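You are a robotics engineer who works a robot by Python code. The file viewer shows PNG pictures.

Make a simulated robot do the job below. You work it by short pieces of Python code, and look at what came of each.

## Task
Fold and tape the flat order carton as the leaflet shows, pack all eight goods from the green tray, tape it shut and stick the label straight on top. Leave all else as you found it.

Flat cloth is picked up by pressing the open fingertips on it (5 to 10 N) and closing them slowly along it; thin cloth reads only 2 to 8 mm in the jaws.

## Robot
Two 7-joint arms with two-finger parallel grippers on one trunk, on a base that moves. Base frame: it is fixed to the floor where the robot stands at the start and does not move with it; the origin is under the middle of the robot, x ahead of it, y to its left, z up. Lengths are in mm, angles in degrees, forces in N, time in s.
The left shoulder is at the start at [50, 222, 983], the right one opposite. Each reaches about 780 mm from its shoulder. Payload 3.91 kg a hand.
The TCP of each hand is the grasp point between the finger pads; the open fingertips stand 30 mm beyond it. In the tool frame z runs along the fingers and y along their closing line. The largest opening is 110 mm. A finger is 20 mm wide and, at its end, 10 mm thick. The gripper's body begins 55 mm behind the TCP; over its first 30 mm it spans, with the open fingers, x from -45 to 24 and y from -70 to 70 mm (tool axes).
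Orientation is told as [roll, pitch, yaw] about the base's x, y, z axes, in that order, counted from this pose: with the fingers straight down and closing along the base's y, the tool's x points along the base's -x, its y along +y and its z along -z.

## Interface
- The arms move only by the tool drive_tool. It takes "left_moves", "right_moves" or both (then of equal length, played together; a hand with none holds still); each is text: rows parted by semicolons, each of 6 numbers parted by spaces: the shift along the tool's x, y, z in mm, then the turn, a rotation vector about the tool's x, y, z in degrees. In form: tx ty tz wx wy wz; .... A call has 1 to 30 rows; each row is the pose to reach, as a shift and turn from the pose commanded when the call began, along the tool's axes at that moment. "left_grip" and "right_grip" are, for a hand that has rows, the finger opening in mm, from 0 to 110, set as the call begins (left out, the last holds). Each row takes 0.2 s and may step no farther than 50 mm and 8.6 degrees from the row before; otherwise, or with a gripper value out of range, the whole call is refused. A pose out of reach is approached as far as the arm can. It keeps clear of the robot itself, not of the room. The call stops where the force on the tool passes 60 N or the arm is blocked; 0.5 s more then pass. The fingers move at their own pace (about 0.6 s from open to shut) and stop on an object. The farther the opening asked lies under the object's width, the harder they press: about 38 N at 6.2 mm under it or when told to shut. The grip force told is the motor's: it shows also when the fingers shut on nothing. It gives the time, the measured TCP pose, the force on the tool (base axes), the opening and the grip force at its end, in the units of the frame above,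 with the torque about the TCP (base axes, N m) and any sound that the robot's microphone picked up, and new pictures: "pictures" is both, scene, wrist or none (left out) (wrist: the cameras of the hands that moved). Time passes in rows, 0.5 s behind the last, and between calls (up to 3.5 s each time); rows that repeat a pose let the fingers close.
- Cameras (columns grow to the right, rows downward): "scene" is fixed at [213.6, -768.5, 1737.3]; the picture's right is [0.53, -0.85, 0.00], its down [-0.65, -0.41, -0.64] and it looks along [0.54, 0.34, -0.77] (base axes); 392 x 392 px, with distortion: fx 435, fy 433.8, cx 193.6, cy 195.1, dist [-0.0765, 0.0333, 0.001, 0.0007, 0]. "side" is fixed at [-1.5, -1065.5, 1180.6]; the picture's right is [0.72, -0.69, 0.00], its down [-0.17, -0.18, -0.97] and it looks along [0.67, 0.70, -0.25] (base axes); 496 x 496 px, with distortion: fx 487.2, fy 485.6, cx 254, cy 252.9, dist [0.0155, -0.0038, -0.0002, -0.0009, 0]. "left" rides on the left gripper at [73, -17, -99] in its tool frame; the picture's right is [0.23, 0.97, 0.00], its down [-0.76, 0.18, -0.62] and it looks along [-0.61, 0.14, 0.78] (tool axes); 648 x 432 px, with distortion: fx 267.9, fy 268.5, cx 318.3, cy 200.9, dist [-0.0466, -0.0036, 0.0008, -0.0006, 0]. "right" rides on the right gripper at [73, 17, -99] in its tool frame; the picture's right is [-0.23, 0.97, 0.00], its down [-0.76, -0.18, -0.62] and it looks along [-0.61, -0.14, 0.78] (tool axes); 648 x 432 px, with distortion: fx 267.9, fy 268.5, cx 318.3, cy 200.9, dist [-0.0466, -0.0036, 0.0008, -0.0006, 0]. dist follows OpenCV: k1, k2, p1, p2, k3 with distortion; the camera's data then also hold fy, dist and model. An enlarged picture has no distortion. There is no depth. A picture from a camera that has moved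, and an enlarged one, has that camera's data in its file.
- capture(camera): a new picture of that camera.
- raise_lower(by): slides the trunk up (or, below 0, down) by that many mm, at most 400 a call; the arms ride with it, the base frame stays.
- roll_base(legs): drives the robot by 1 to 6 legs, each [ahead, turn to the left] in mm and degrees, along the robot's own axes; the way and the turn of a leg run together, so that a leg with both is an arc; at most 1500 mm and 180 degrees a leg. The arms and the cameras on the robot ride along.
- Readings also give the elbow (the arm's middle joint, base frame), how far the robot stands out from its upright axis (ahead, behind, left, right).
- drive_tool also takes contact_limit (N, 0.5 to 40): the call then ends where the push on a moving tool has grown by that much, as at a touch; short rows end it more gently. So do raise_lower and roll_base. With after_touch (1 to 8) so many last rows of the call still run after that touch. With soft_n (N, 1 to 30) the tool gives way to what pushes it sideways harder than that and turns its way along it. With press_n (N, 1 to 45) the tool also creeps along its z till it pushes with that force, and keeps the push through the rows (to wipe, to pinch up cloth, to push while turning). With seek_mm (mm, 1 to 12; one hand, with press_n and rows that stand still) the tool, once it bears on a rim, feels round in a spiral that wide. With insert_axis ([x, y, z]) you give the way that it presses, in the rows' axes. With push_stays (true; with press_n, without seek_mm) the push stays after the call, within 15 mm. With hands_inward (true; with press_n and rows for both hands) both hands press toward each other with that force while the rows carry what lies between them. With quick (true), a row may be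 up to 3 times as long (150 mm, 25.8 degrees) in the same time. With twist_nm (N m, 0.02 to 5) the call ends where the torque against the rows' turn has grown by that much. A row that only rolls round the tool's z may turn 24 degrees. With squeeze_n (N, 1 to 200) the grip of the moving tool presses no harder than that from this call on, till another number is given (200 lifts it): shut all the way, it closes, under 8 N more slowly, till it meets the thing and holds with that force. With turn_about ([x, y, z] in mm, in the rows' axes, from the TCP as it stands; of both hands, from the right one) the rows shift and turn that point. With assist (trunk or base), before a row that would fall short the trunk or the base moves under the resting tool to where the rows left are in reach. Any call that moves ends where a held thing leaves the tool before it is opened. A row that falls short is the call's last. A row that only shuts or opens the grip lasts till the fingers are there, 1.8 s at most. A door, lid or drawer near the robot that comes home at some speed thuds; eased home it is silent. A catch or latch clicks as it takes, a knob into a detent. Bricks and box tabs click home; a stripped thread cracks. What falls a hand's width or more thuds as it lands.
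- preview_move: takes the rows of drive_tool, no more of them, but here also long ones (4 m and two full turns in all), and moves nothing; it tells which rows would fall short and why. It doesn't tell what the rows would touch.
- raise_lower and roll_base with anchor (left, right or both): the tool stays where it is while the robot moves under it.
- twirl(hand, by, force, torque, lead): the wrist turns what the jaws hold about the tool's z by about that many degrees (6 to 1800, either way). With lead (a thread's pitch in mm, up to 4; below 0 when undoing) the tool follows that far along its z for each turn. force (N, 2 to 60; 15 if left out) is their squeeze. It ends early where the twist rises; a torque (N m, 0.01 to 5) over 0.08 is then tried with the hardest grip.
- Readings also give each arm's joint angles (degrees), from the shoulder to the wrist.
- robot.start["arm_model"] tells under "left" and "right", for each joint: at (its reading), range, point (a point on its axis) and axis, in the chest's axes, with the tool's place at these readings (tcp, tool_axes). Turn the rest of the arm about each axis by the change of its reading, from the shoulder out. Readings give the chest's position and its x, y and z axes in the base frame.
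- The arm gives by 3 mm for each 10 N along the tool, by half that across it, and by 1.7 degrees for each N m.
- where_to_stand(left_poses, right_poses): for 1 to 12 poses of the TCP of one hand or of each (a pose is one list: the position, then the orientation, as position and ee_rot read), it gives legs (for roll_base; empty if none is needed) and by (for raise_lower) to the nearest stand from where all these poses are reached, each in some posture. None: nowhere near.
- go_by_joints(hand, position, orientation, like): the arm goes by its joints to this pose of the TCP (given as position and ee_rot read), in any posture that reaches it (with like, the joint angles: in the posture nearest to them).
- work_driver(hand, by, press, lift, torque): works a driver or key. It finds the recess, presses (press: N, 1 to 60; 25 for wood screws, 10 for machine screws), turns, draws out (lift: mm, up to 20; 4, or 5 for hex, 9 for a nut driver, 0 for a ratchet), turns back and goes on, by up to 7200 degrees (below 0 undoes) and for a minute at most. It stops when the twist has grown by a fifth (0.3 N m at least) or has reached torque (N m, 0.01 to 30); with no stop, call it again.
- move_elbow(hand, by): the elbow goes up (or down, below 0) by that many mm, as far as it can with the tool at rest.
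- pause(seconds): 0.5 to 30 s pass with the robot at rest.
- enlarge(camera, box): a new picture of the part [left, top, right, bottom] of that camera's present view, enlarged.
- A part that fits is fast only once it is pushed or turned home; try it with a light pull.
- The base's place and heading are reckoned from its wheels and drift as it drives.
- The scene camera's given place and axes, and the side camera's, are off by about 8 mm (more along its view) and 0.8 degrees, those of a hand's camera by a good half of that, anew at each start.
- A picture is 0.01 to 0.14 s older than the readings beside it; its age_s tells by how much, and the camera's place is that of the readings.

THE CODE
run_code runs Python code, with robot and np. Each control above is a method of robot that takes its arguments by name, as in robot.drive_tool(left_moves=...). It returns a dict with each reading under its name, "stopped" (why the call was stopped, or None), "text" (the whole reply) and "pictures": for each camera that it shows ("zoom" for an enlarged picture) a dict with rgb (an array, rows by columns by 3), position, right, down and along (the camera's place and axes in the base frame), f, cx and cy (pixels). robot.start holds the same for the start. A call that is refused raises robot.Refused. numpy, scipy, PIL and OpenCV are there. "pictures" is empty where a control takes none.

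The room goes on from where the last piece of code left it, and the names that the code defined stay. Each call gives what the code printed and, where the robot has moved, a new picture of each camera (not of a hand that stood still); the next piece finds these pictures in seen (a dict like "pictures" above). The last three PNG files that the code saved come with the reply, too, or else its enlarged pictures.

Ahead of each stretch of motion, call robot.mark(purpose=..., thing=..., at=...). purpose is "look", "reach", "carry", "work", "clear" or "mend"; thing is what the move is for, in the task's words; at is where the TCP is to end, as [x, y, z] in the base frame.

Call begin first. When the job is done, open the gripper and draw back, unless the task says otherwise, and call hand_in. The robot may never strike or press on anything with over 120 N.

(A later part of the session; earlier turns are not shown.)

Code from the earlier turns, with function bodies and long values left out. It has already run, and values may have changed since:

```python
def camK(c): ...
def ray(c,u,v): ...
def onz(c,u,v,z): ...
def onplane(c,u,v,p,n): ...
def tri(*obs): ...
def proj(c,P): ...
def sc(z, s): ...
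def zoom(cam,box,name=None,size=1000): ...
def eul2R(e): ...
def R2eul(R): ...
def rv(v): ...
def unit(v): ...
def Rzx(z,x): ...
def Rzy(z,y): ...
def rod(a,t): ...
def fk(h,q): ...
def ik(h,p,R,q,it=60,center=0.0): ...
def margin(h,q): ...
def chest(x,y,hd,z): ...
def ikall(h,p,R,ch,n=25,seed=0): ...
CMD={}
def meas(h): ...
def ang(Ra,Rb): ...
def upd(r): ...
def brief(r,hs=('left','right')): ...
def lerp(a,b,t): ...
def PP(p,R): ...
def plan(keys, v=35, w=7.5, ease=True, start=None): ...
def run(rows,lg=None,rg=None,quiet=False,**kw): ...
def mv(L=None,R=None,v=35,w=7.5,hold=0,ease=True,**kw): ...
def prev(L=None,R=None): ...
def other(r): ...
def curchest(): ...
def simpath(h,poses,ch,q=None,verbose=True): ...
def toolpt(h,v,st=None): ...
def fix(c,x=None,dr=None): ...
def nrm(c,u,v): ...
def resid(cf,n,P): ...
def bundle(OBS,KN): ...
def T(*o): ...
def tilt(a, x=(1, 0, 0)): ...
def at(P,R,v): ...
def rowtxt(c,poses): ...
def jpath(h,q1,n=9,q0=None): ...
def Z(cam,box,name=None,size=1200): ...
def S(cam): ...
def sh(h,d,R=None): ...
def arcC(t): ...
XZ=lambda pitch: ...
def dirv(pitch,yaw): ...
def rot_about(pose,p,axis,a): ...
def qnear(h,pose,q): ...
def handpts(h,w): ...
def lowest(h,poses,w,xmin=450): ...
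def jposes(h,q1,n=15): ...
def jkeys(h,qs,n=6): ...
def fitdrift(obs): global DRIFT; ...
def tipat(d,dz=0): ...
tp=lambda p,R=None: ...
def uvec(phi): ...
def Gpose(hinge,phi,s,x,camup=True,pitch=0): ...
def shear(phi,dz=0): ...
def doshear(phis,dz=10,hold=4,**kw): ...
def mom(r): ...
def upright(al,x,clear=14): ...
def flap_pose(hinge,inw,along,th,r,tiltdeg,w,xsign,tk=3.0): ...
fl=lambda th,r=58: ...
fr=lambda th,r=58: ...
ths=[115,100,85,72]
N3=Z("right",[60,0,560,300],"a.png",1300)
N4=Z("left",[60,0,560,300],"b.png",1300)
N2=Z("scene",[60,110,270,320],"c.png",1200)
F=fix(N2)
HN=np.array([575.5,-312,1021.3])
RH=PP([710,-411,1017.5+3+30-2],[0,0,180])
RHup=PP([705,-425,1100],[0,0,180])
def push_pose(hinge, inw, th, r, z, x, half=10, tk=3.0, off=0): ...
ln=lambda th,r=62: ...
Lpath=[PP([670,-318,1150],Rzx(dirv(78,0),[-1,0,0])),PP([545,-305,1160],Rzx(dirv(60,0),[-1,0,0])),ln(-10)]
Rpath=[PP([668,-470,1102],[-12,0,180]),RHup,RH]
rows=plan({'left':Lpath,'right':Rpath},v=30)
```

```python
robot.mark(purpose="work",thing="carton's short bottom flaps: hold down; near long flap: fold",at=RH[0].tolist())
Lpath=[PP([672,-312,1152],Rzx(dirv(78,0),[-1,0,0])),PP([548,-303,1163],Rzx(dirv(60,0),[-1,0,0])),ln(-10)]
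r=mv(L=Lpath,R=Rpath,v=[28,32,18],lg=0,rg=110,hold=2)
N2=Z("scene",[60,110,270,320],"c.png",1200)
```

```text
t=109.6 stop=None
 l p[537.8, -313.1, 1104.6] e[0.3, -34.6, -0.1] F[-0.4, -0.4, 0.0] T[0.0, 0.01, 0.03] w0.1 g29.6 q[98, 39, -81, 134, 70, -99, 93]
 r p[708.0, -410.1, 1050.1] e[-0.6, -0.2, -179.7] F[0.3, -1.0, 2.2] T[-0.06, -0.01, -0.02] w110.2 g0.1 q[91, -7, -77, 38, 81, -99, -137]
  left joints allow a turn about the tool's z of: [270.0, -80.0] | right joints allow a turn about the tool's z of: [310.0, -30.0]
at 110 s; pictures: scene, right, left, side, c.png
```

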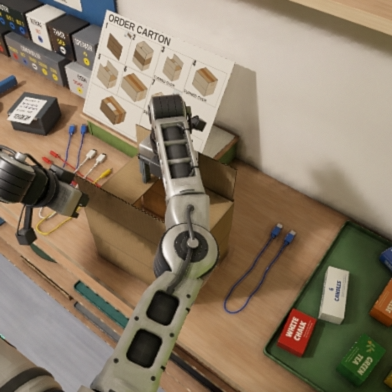

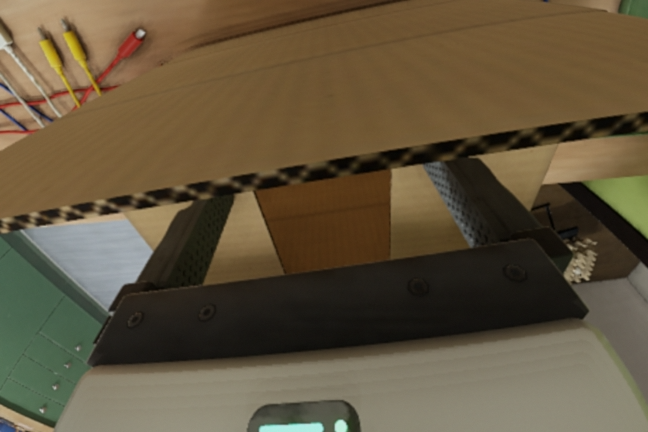

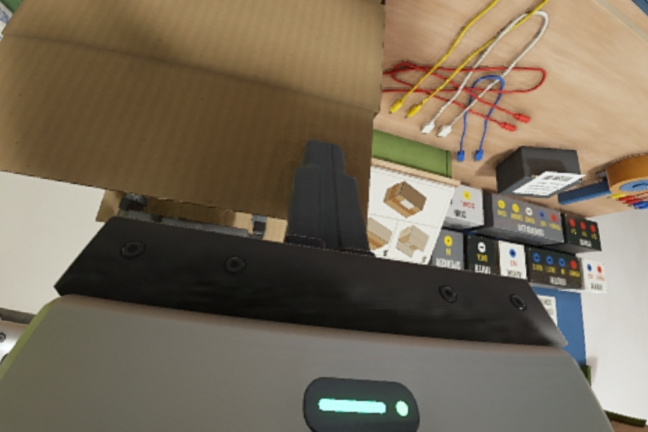

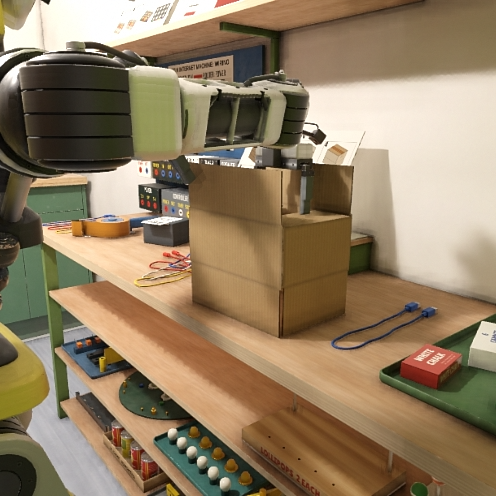

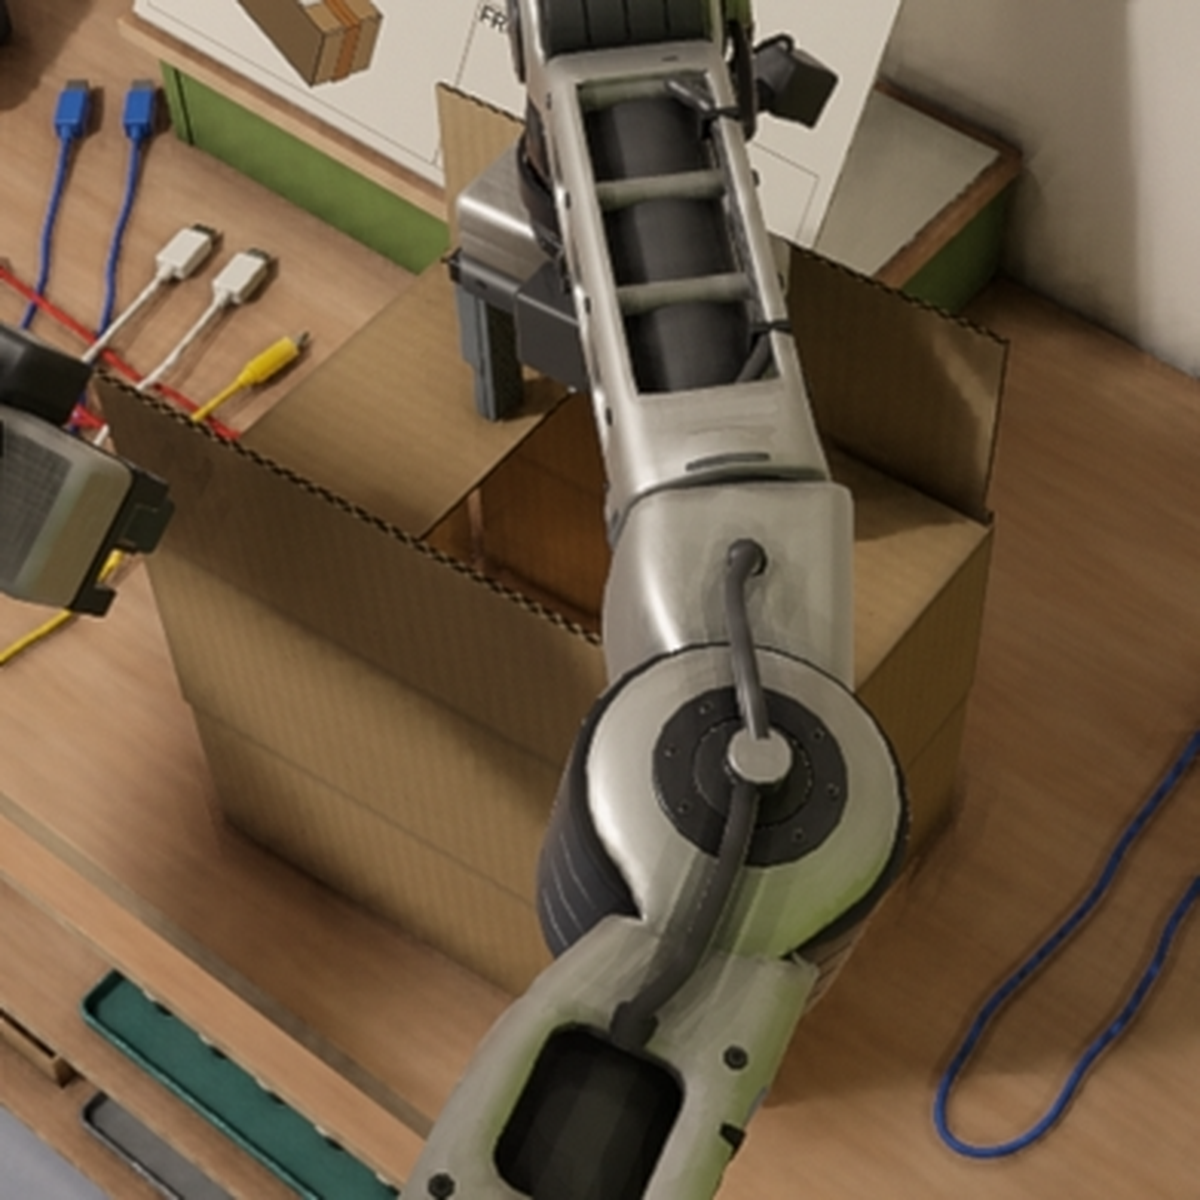

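```python
HN=np.array([578,-338,1021.3])
RH2=PP(RH[0]+[2,0,-18],RH[1])
robot.mark(purpose="work",thing="carton's near long bottom flap: fold",at=ln(90)[0].tolist())
ths=[-4,10,25,40,55,70,84]
r=mv(L=[ln(t,64) for t in ths],R=[RH2]*len(ths),v=12,hold=2)
N2=Z("scene",[60,110,270,320],"c.png",1200)
```

```text
t=112.5 stop=None
 l p[624.4, -341.7, 1066.6] e[-0.4, -35.8, 0.4] F[2.5, -3.2, 11.1] T[-0.1, -0.21, -0.03] w0.1 g29.4 q[92, 33, -87, 116, 58, -89, 84]
 r p[709.2, -410.3, 1032.1] e[-0.7, -0.3, -179.7] F[-1.7, 0.4, 4.8] T[0.03, 0.03, -0.03] w110.2 g0.2 q[89, -7, -77, 38, 80, -97, -138]
  left joints allow a turn about the tool's z of: [270.0, -110.0] | right joints allow a turn about the tool's z of: [310.0, -30.0]
at 113 s; pictures: scene, right, left, side, c.png
```

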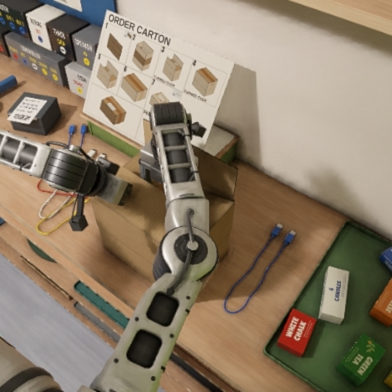

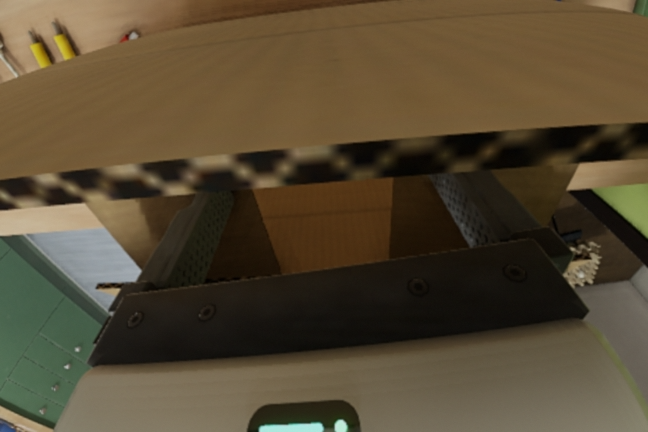

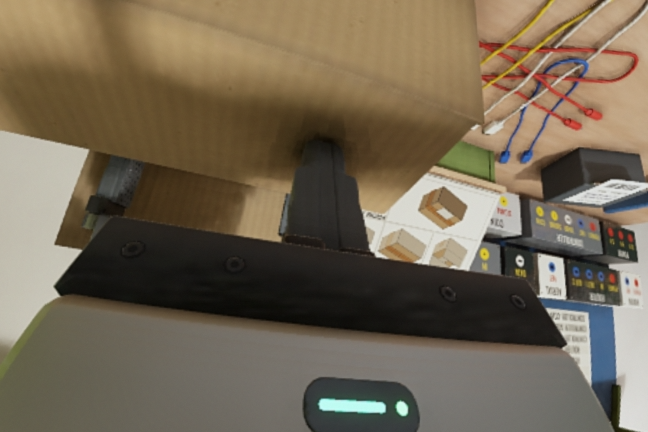

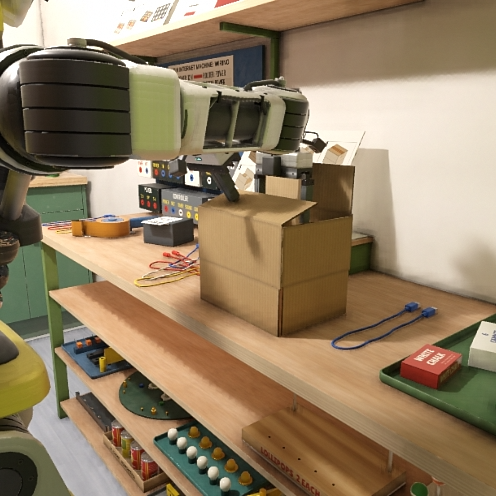

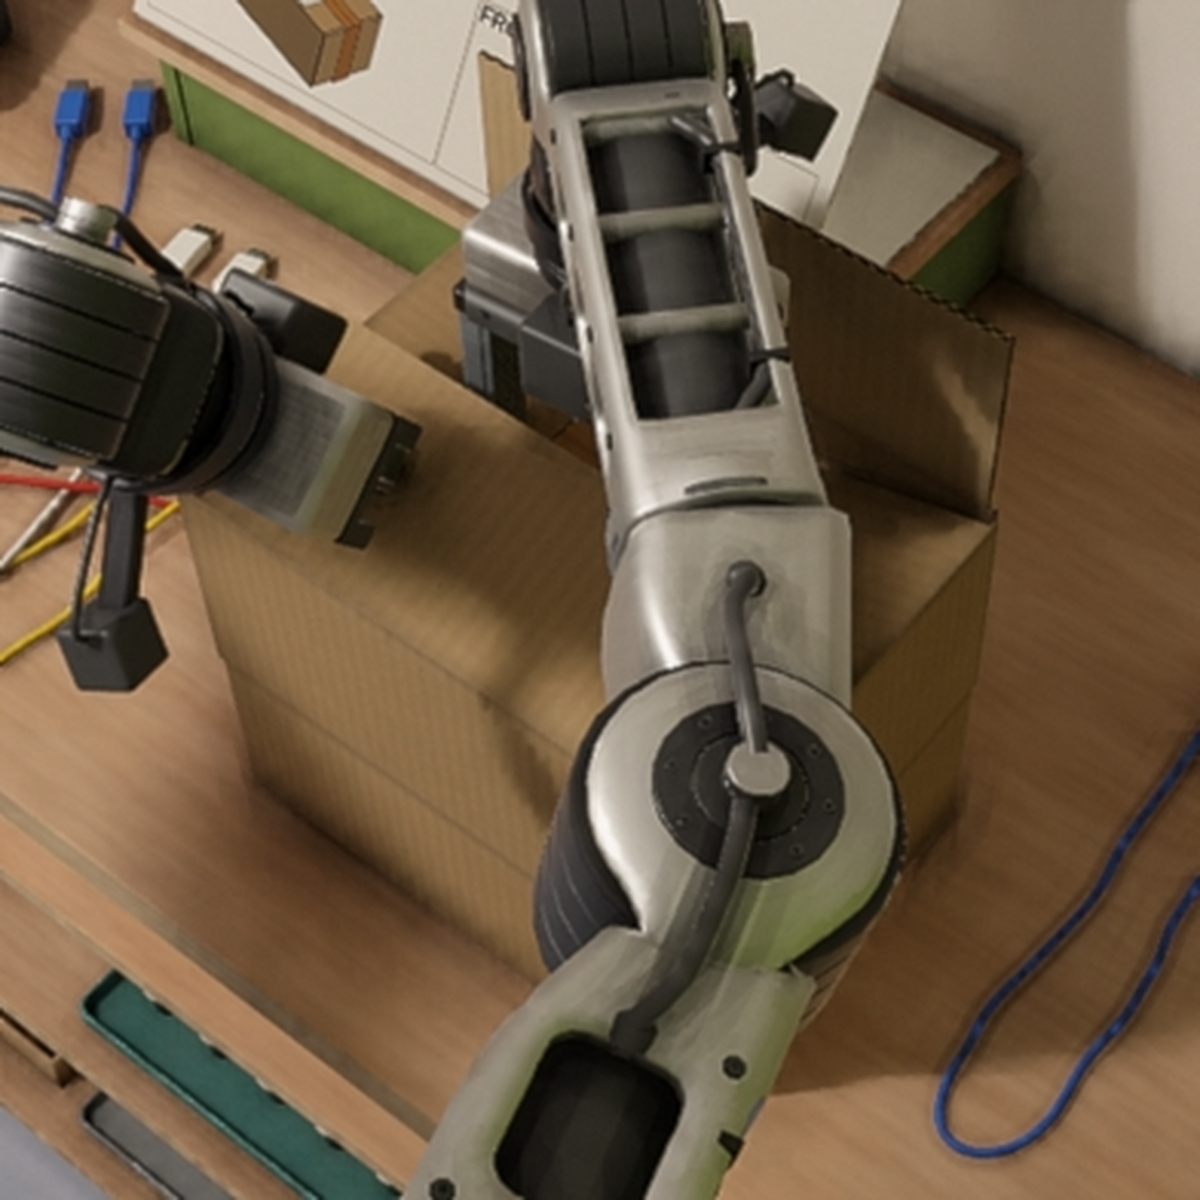

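```python
N1=Z("side",[170,130,400,360],"a.png",1200); N4=Z("left",[0,0,648,300],"b.png",1400)
```

```text
at 113 s; pictures: a.png, b.png
```

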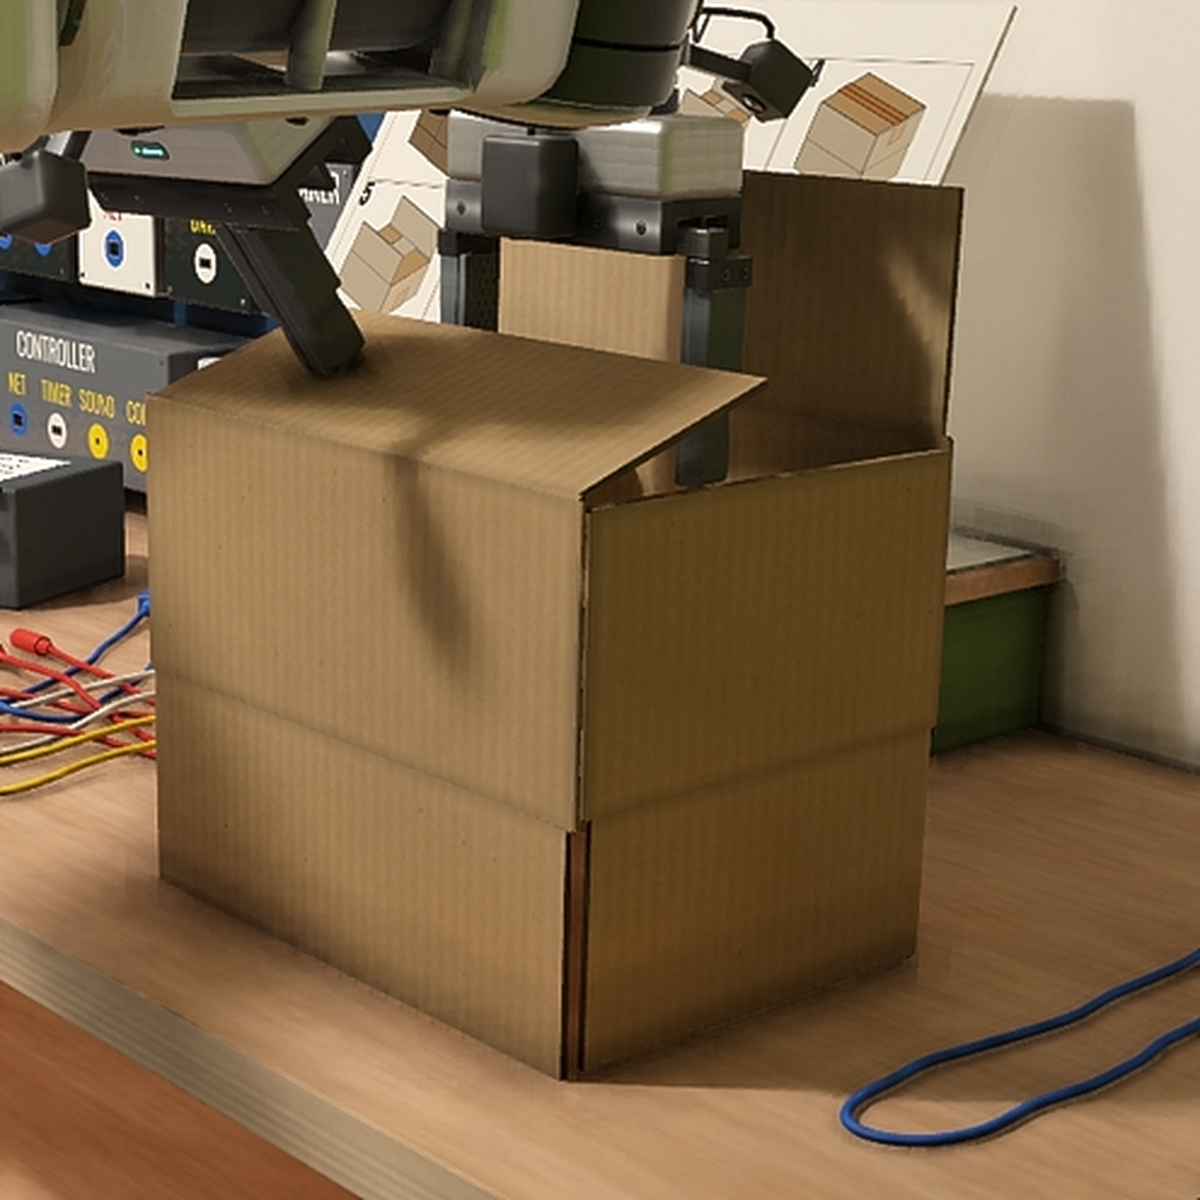

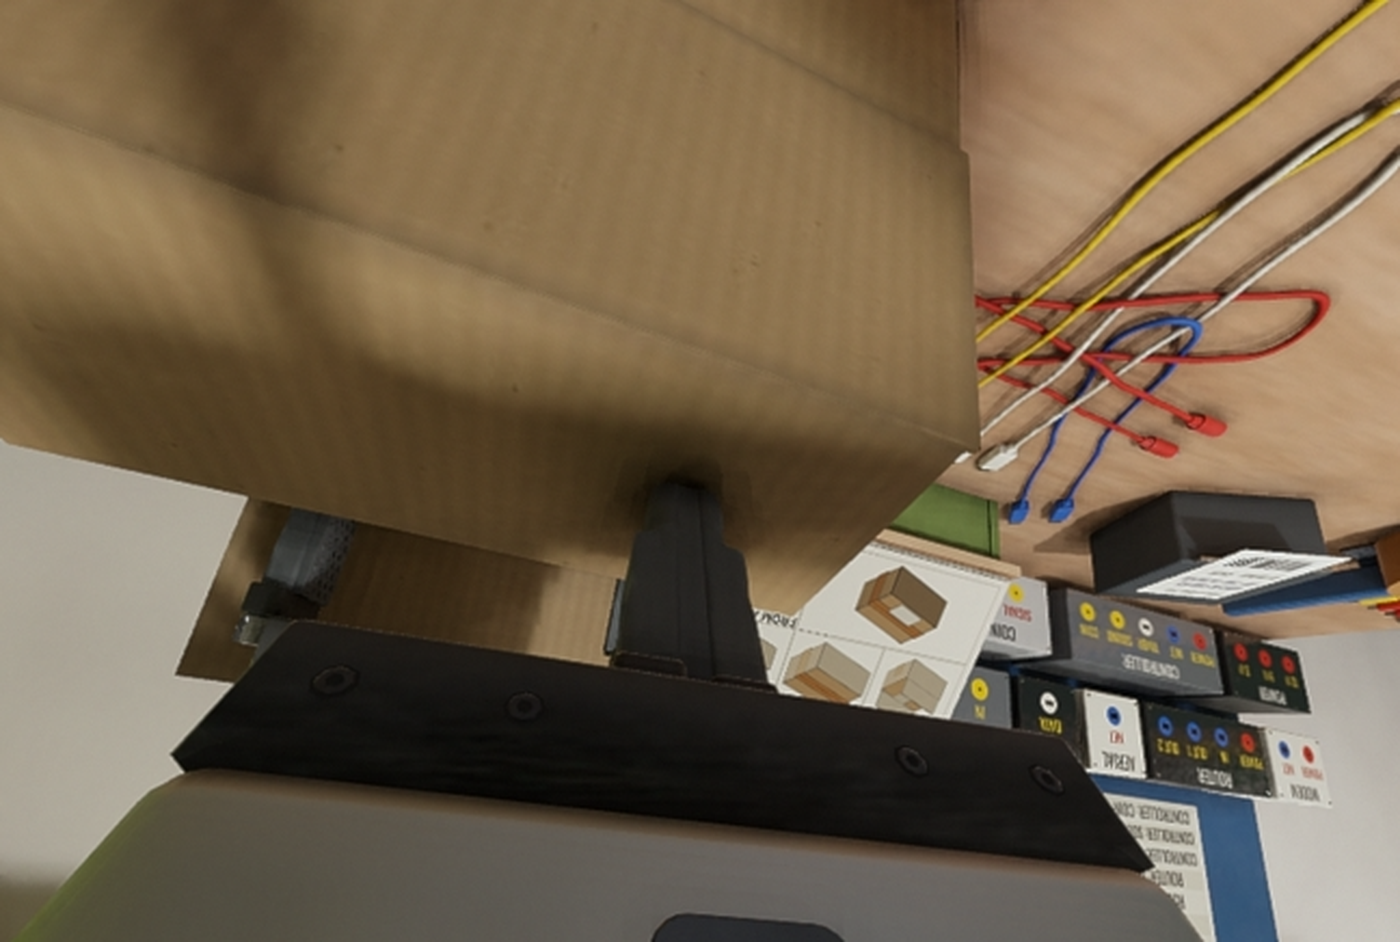

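```python
nl=T((N1,150,393),(N4,979,450),(N2,181,499)); fr_=T((N1,951,437),(N2,997,511)); print('NL',nl,'FR',fr_,'NR',onz(fix(N1),582,497,1022.5),'tipL',T((N2,364,324),(N4,795,612)),'far flap top R',T((N1,963,187),(N2,1013,338)),'far flap top L',onz(fix(N2),479,52,1111),'foot L',onz(fix(N1),160,877,820),'foot R',onz(fix(N1),562,1080,820),'foot FR',onz(fix(N1),917,955,823))
print(toolpt('left',[10,0,30]),toolpt('left',[-10,0,30]))
```

```text
NL (array([ 600.2, -277.3, 1024.7]), [2.0, 4.5, 2.9]) FR (array([ 762.2, -543.8, 1021.4]), [0.3, 0.3]) NR [ 576.7 -531.3 1022.5] tipL (array([ 691.8, -288.9, 1048.6]), [8.4, 8.4]) far flap top R (array([ 766.3, -539.5, 1111.1]), [0.6, 0.6]) far flap top L [ 789.6 -288.  1111. ] foot L [ 602.4 -276.2  820. ] foot R [ 576.6 -528.2  820. ] foot FR [ 753.3 -548.6  823. ]
[ 633.8 -341.8 1036.4] [ 650.1 -341.7 1048.1]
at 113 s; pictures: none, as the robot has not moved
```

```python
r=mv(L=[sh('left',[2.7,0,-12])],v=4,ease=False,contact_limit=8,hold=1)
ex=unit([1,-0.085,0]); ey=np.cross([0,0,1],ex)
def far_pose(hinge,th,r,pitch=50,tk=3.0,exx=None,xs=1):
    # finger pitched forward (pointing away from the robot), folding a flap toward the robot; r = 89 - overlap
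    e=ex if exx is None else exx; up=np.array([0,0,1.]); t=np.radians(th); p=np.radians(pitch)
    d=up*np.cos(t)-e*np.sin(t); n=e*np.cos(t)+up*np.sin(t); z=e*np.cos(p)-up*np.sin(p); m=e*np.sin(p)+up*np.cos(p)
    if th<90-pitch: tip=np.array(hinge)+d*89+n*tk+z*(89-r)+m*10
    else: tip=np.array(hinge)+d*r+n*tk+m*10
    return (tip-z*30,Rzx(z,m*xs))
HF=np.array([763.5,-483,1021.3])
Rp=[PP([712,-420,1085],[0,0,180]),PP([735,-465,1150],Rzx(dirv(72,-3),[1,0,0])),(far_pose(HF,-8,75)[0]+[-8,0,22],far_pose(HF,0,75)[1]),far_pose(HF,-6,75)]
fold=[far_pose(HF,t,rr) for t,rr in [(10,71),(25,67),(39,63),(55,59),(70,55),(82,52),(88,50)]]
rows=plan({'right':Rp+fold},v=[25,30,30,15]+[12]*7)
Pa=CMD['left'][0]+handpts('left',0)@CMD['left'][1].T
print([round(np.linalg.norm(Pa[:,None]-(p+handpts('right',0)@R.T)[None],axis=2).min()) for p,R in rows['right']])
print([(p+R[:,2]*30).round()[[0,2]].tolist() for p,R in rows['right']])
rr=prev(R=rows['right'][:30])
```

```text
t=113.7 stop=None
 l p[628.1, -340.8, 1052.7] e[-0.6, -35.6, 0.5] F[1.3, -4.4, 8.3] T[-0.13, -0.08, -0.03] w0.1 g29.1 q[91, 33, -88, 116, 56, -88, 84]
  left joints allow a turn about the tool's z of: [270.0, -120.0]
[47, 44, 53, 72, 92, 105, 106, 101, 97, 94, 88, 78, 69, 61, 53, 44, 36, 30, 28, 23, 20]
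[[712.0, 1012.0], [712.0, 1036.0], [714.0, 1059.0], [725.0, 1082.0], [737.0, 1105.0], [749.0, 1122.0], [762.0, 1123.0], [776.0, 1125.0], [788.0, 1125.0], [791.0, 1111.0], [785.0, 1104.0], [774.0, 1103.0], [764.0, 1099.0], [753.0, 1094.0], [744.0, 1087.0], [735.0, 1080.0], [729.0, 1071.0], [724.0, 1061.0], [721.0, 1049.0], [720.0, 1038.0], [721.0, 1032.0]]
every row is in reach
at 114 s; pictures: scene, left, side
```

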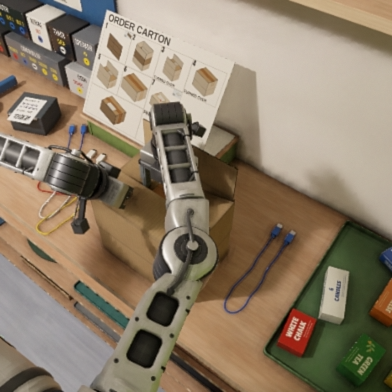

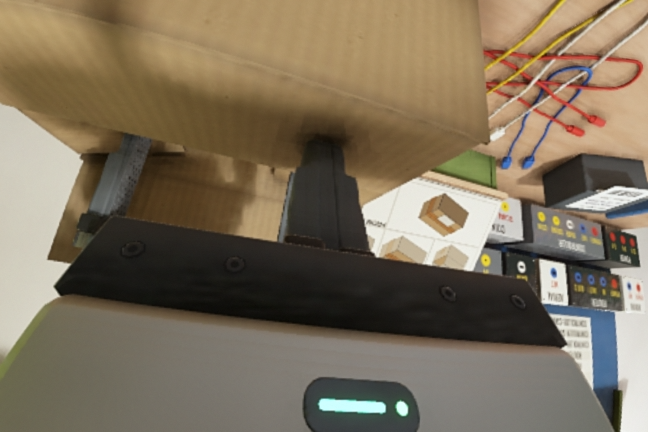

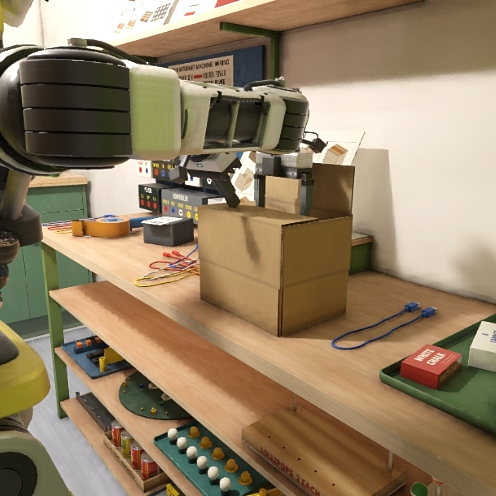

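```python
HF=np.array([762.8,-492,1021.3])
robot.mark(purpose="work",thing="carton's far long bottom flap: fold",at=far_pose(HF,88,50)[0].tolist())
r=mv(R=[PP([712,-418,1075],[0,0,180])],v=22,quiet=True)
Rp=[PP([735,-468,1160],Rzx(dirv(72,-3),[1,0,0])),(far_pose(HF,-8,75)[0]+[-6,0,30],far_pose(HF,0,75)[1]),far_pose(HF,-6,75)]
fold=[far_pose(HF,t,rr) for t,rr in [(10,71),(25,67),(39,63),(55,59),(70,55),(82,52),(88,50)]]
r=mv(R=Rp+fold,v=[30,30,15]+[11]*7,rg=0,hold=2); brief(r,['left'])
N1=Z("side",[170,130,400,360],"a.png",1200); N3=Z("right",[0,0,648,300],"b.png",1400); N2=Z("scene",[60,110,270,320],"c.png",1200)
```

```text
t=119.8 stop=None
 r p[699.4, -487.5, 1058.5] e[-0.7, 40.2, 174.8] F[0.5, -0.7, 5.6] T[0.03, -0.08, -0.02] w0.1 g28.7 q[89, 23, -87, 97, 50, -84, -102]
  right joints allow a turn about the tool's z of: [330.0, -80.0]
t=119.8 stop=None
 l p[624.7, -340.6, 1055.0] e[-0.3, -35.2, 0.5] F[-2.0, -2.8, 9.1] T[-0.03, -0.01, -0.01] w0.1 g29.7 q[92, 33, -88, 116, 57, -88, 84]
  right joints allow a turn about the tool's z of: [330.0, -80.0]
at 120 s; pictures: scene, right, side, a.png, b.png, c.png
```

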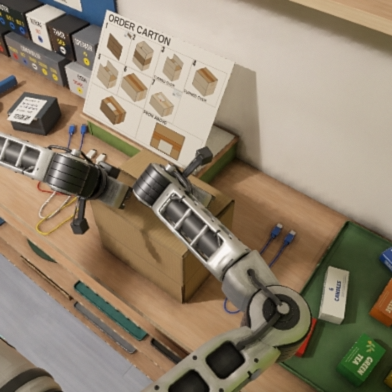

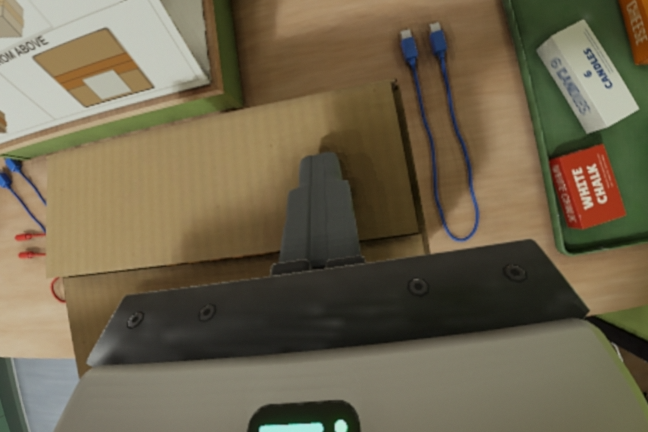

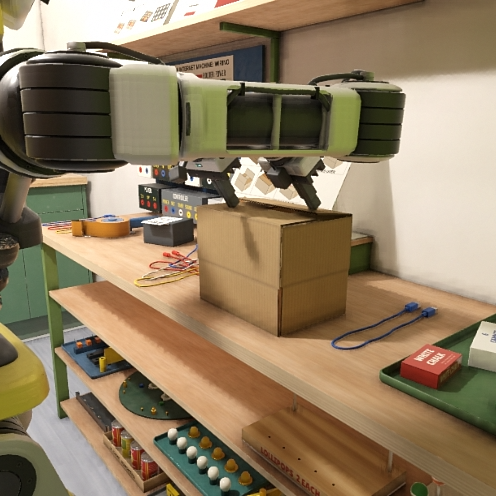

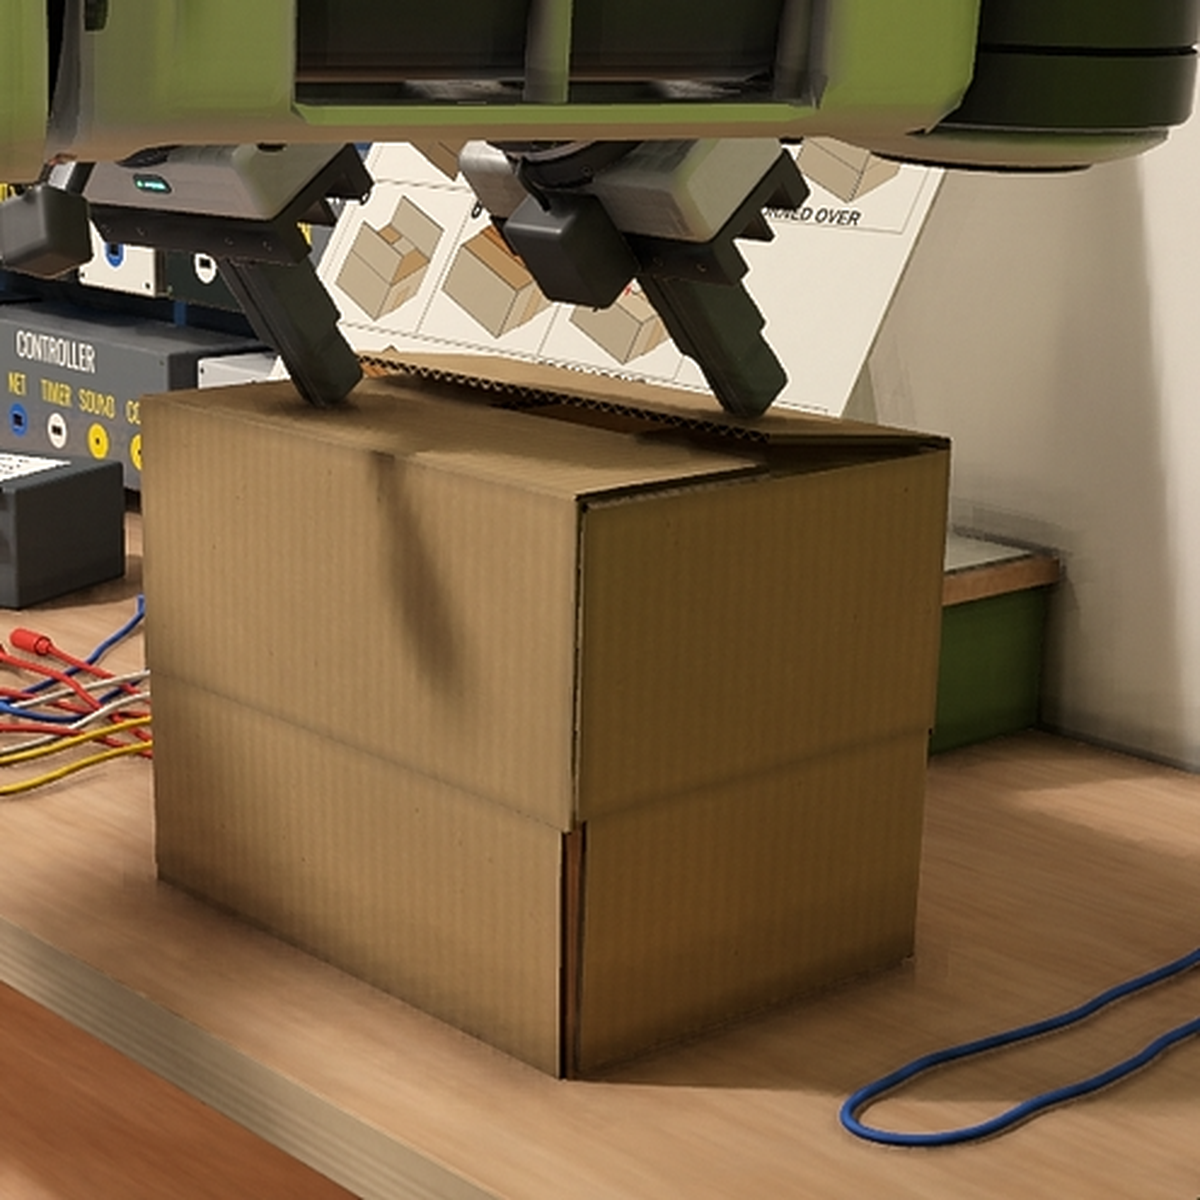

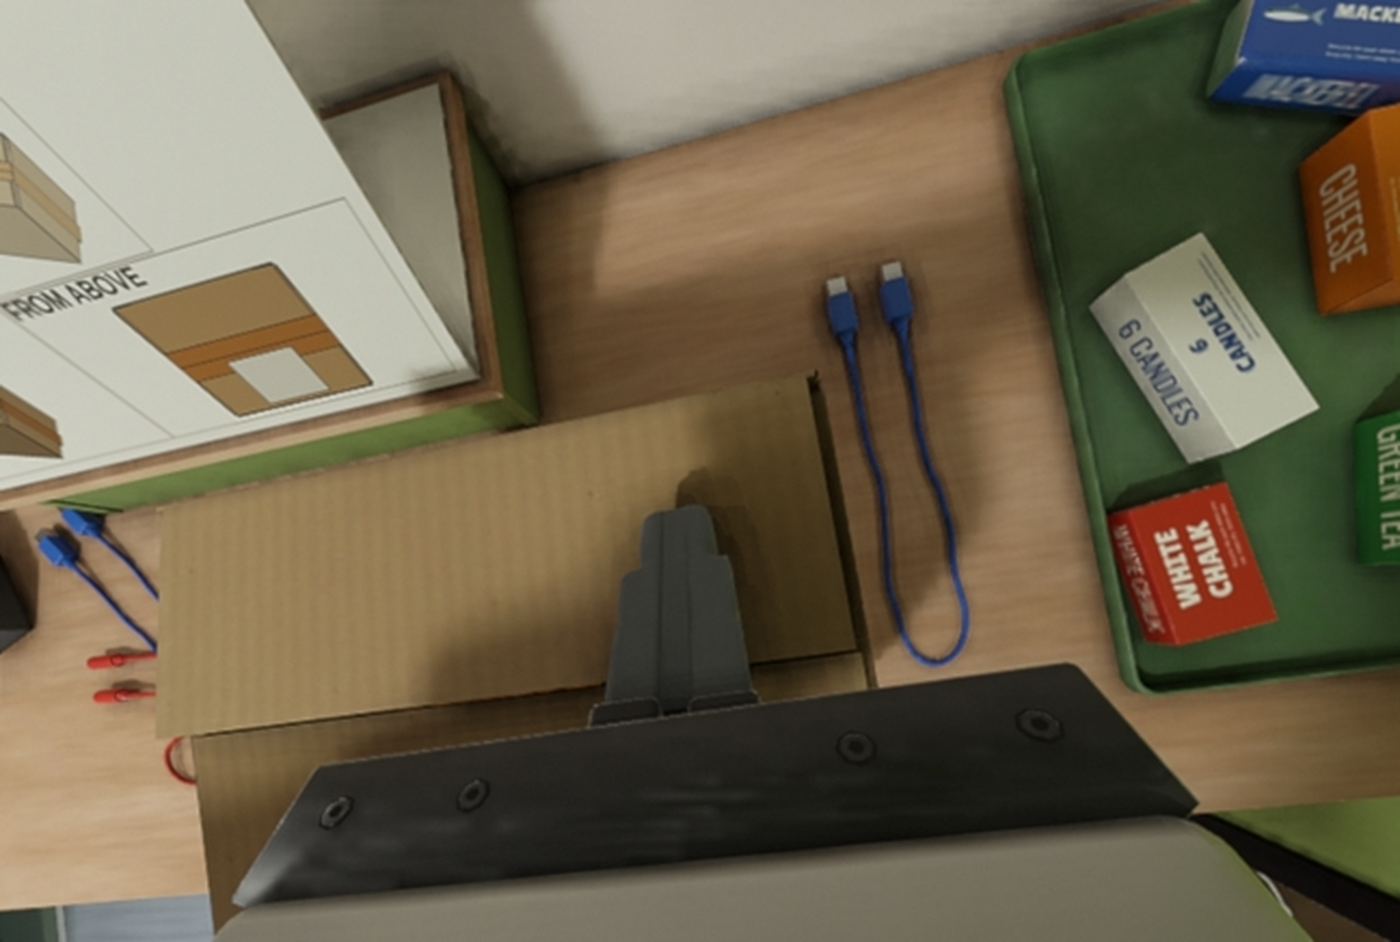

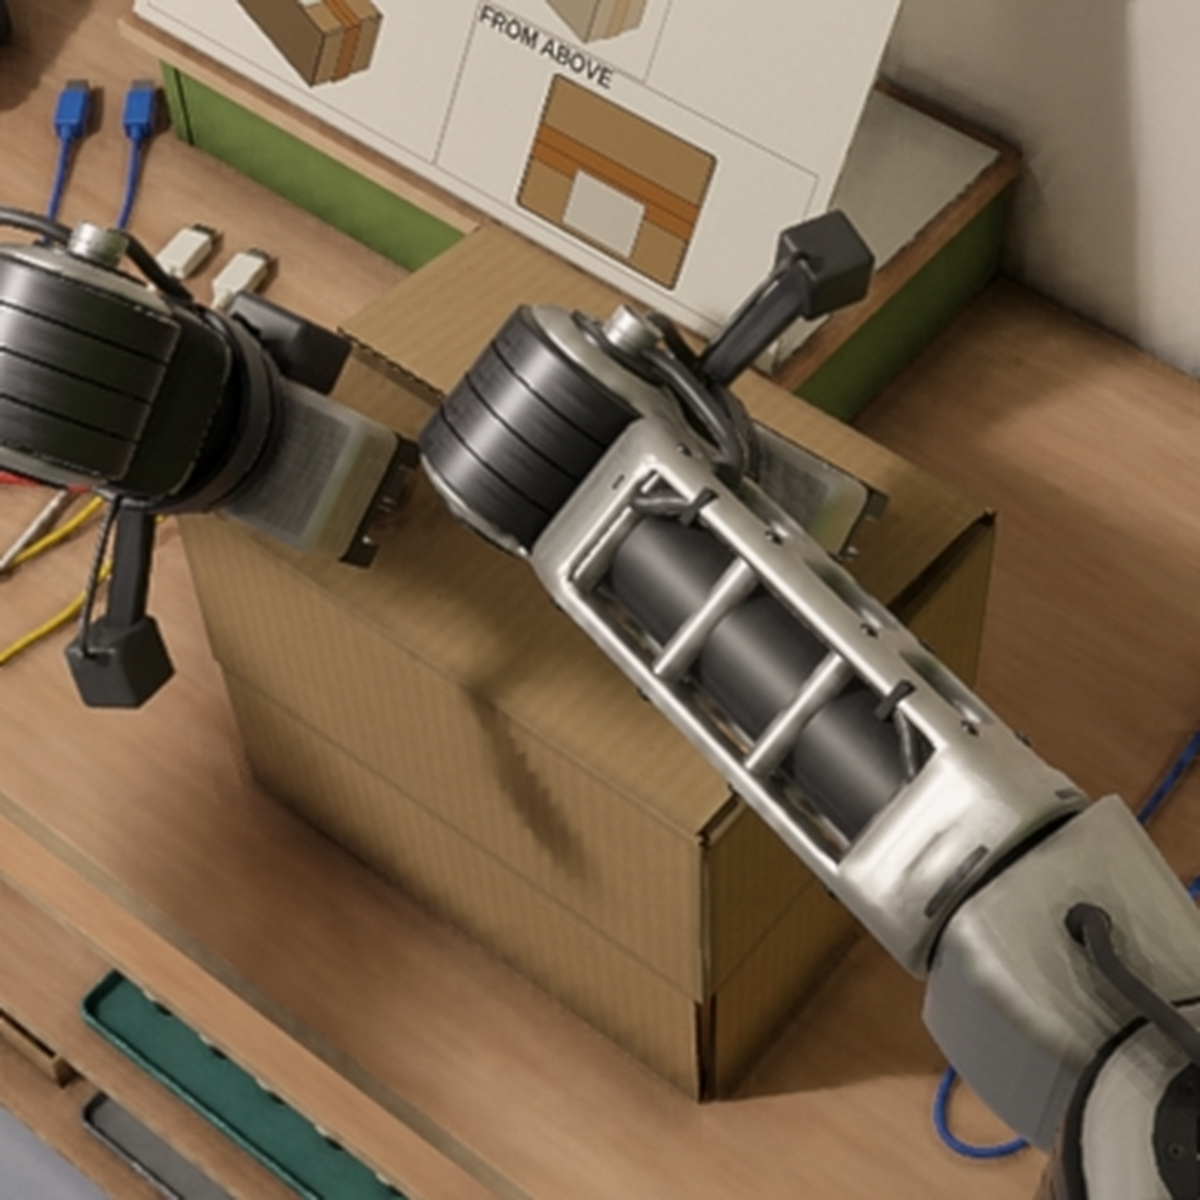

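```python
r=mv(R=[sh('right',[0,0,-6])],v=3,ease=False,contact_limit=6,hold=1)
robot.mark(purpose="clear",thing="carton's long bottom flaps",at=[700,-500,1170])
CMD['left']=meas('left'); l0=CMD['left']; r0=CMD['right']
def arc_d(r,th,sgn): t=np.radians(th); return ex*sgn*(r*np.sin(t)-r)+np.array([0,0,r*np.cos(t)])
Lp=[(l0[0]+arc_d(40,t,1),l0[1]) for t in (75,60,45,30)]+[(l0[0]+[-45,25,115],l0[1])]
Rp=[(r0[0]+arc_d(50,t,-1),r0[1]) for t in (75,60,45,30)]+[(r0[0]+[40,-10,115],r0[1])]
r=mv(L=Lp,R=Rp,v=[10,10,10,10,28])
N1=Z("side",[170,130,400,360],"a.png",1200); N3=Z("right",[0,0,648,300],"b.png",1400); N2=Z("scene",[60,110,270,320],"c.png",1200)
```

```text
t=120.6 stop=None
 r p[699.9, -485.7, 1054.1] e[-0.7, 40.2, 175.0] F[-0.8, 0.4, 5.4] T[-0.01, -0.03, 0.01] w0.1 g28.6 q[89, 23, -87, 97, 50, -83, -102]
  right joints allow a turn about the tool's z of: [330.0, -80.0]
!! off target left [ 3.6  2.1 -5.6] 0.7423496249034477
t=123.4 stop=None
 l p[583.8, -313.5, 1164.4] e[0.0, -34.7, 0.3] F[-0.6, 0.6, -0.7] T[-0.03, 0.01, 0.01] w0.1 g29.6 q[104, 38, -77, 121, 75, -99, 82]
 r p[740.4, -497.2, 1163.5] e[-0.5, 39.7, 175.0] F[-0.2, 0.2, 0.5] T[0.01, -0.01, 0.01] w0.1 g28.6 q[99, 19, -80, 82, 60, -87, -116]
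  left joints allow a turn about the tool's z of: [250.0, -90.0] | right joints allow a turn about the tool's z of: [340.0, -60.0]
at 123 s; pictures: scene, right, left, side, a.png, b.png, c.png
```

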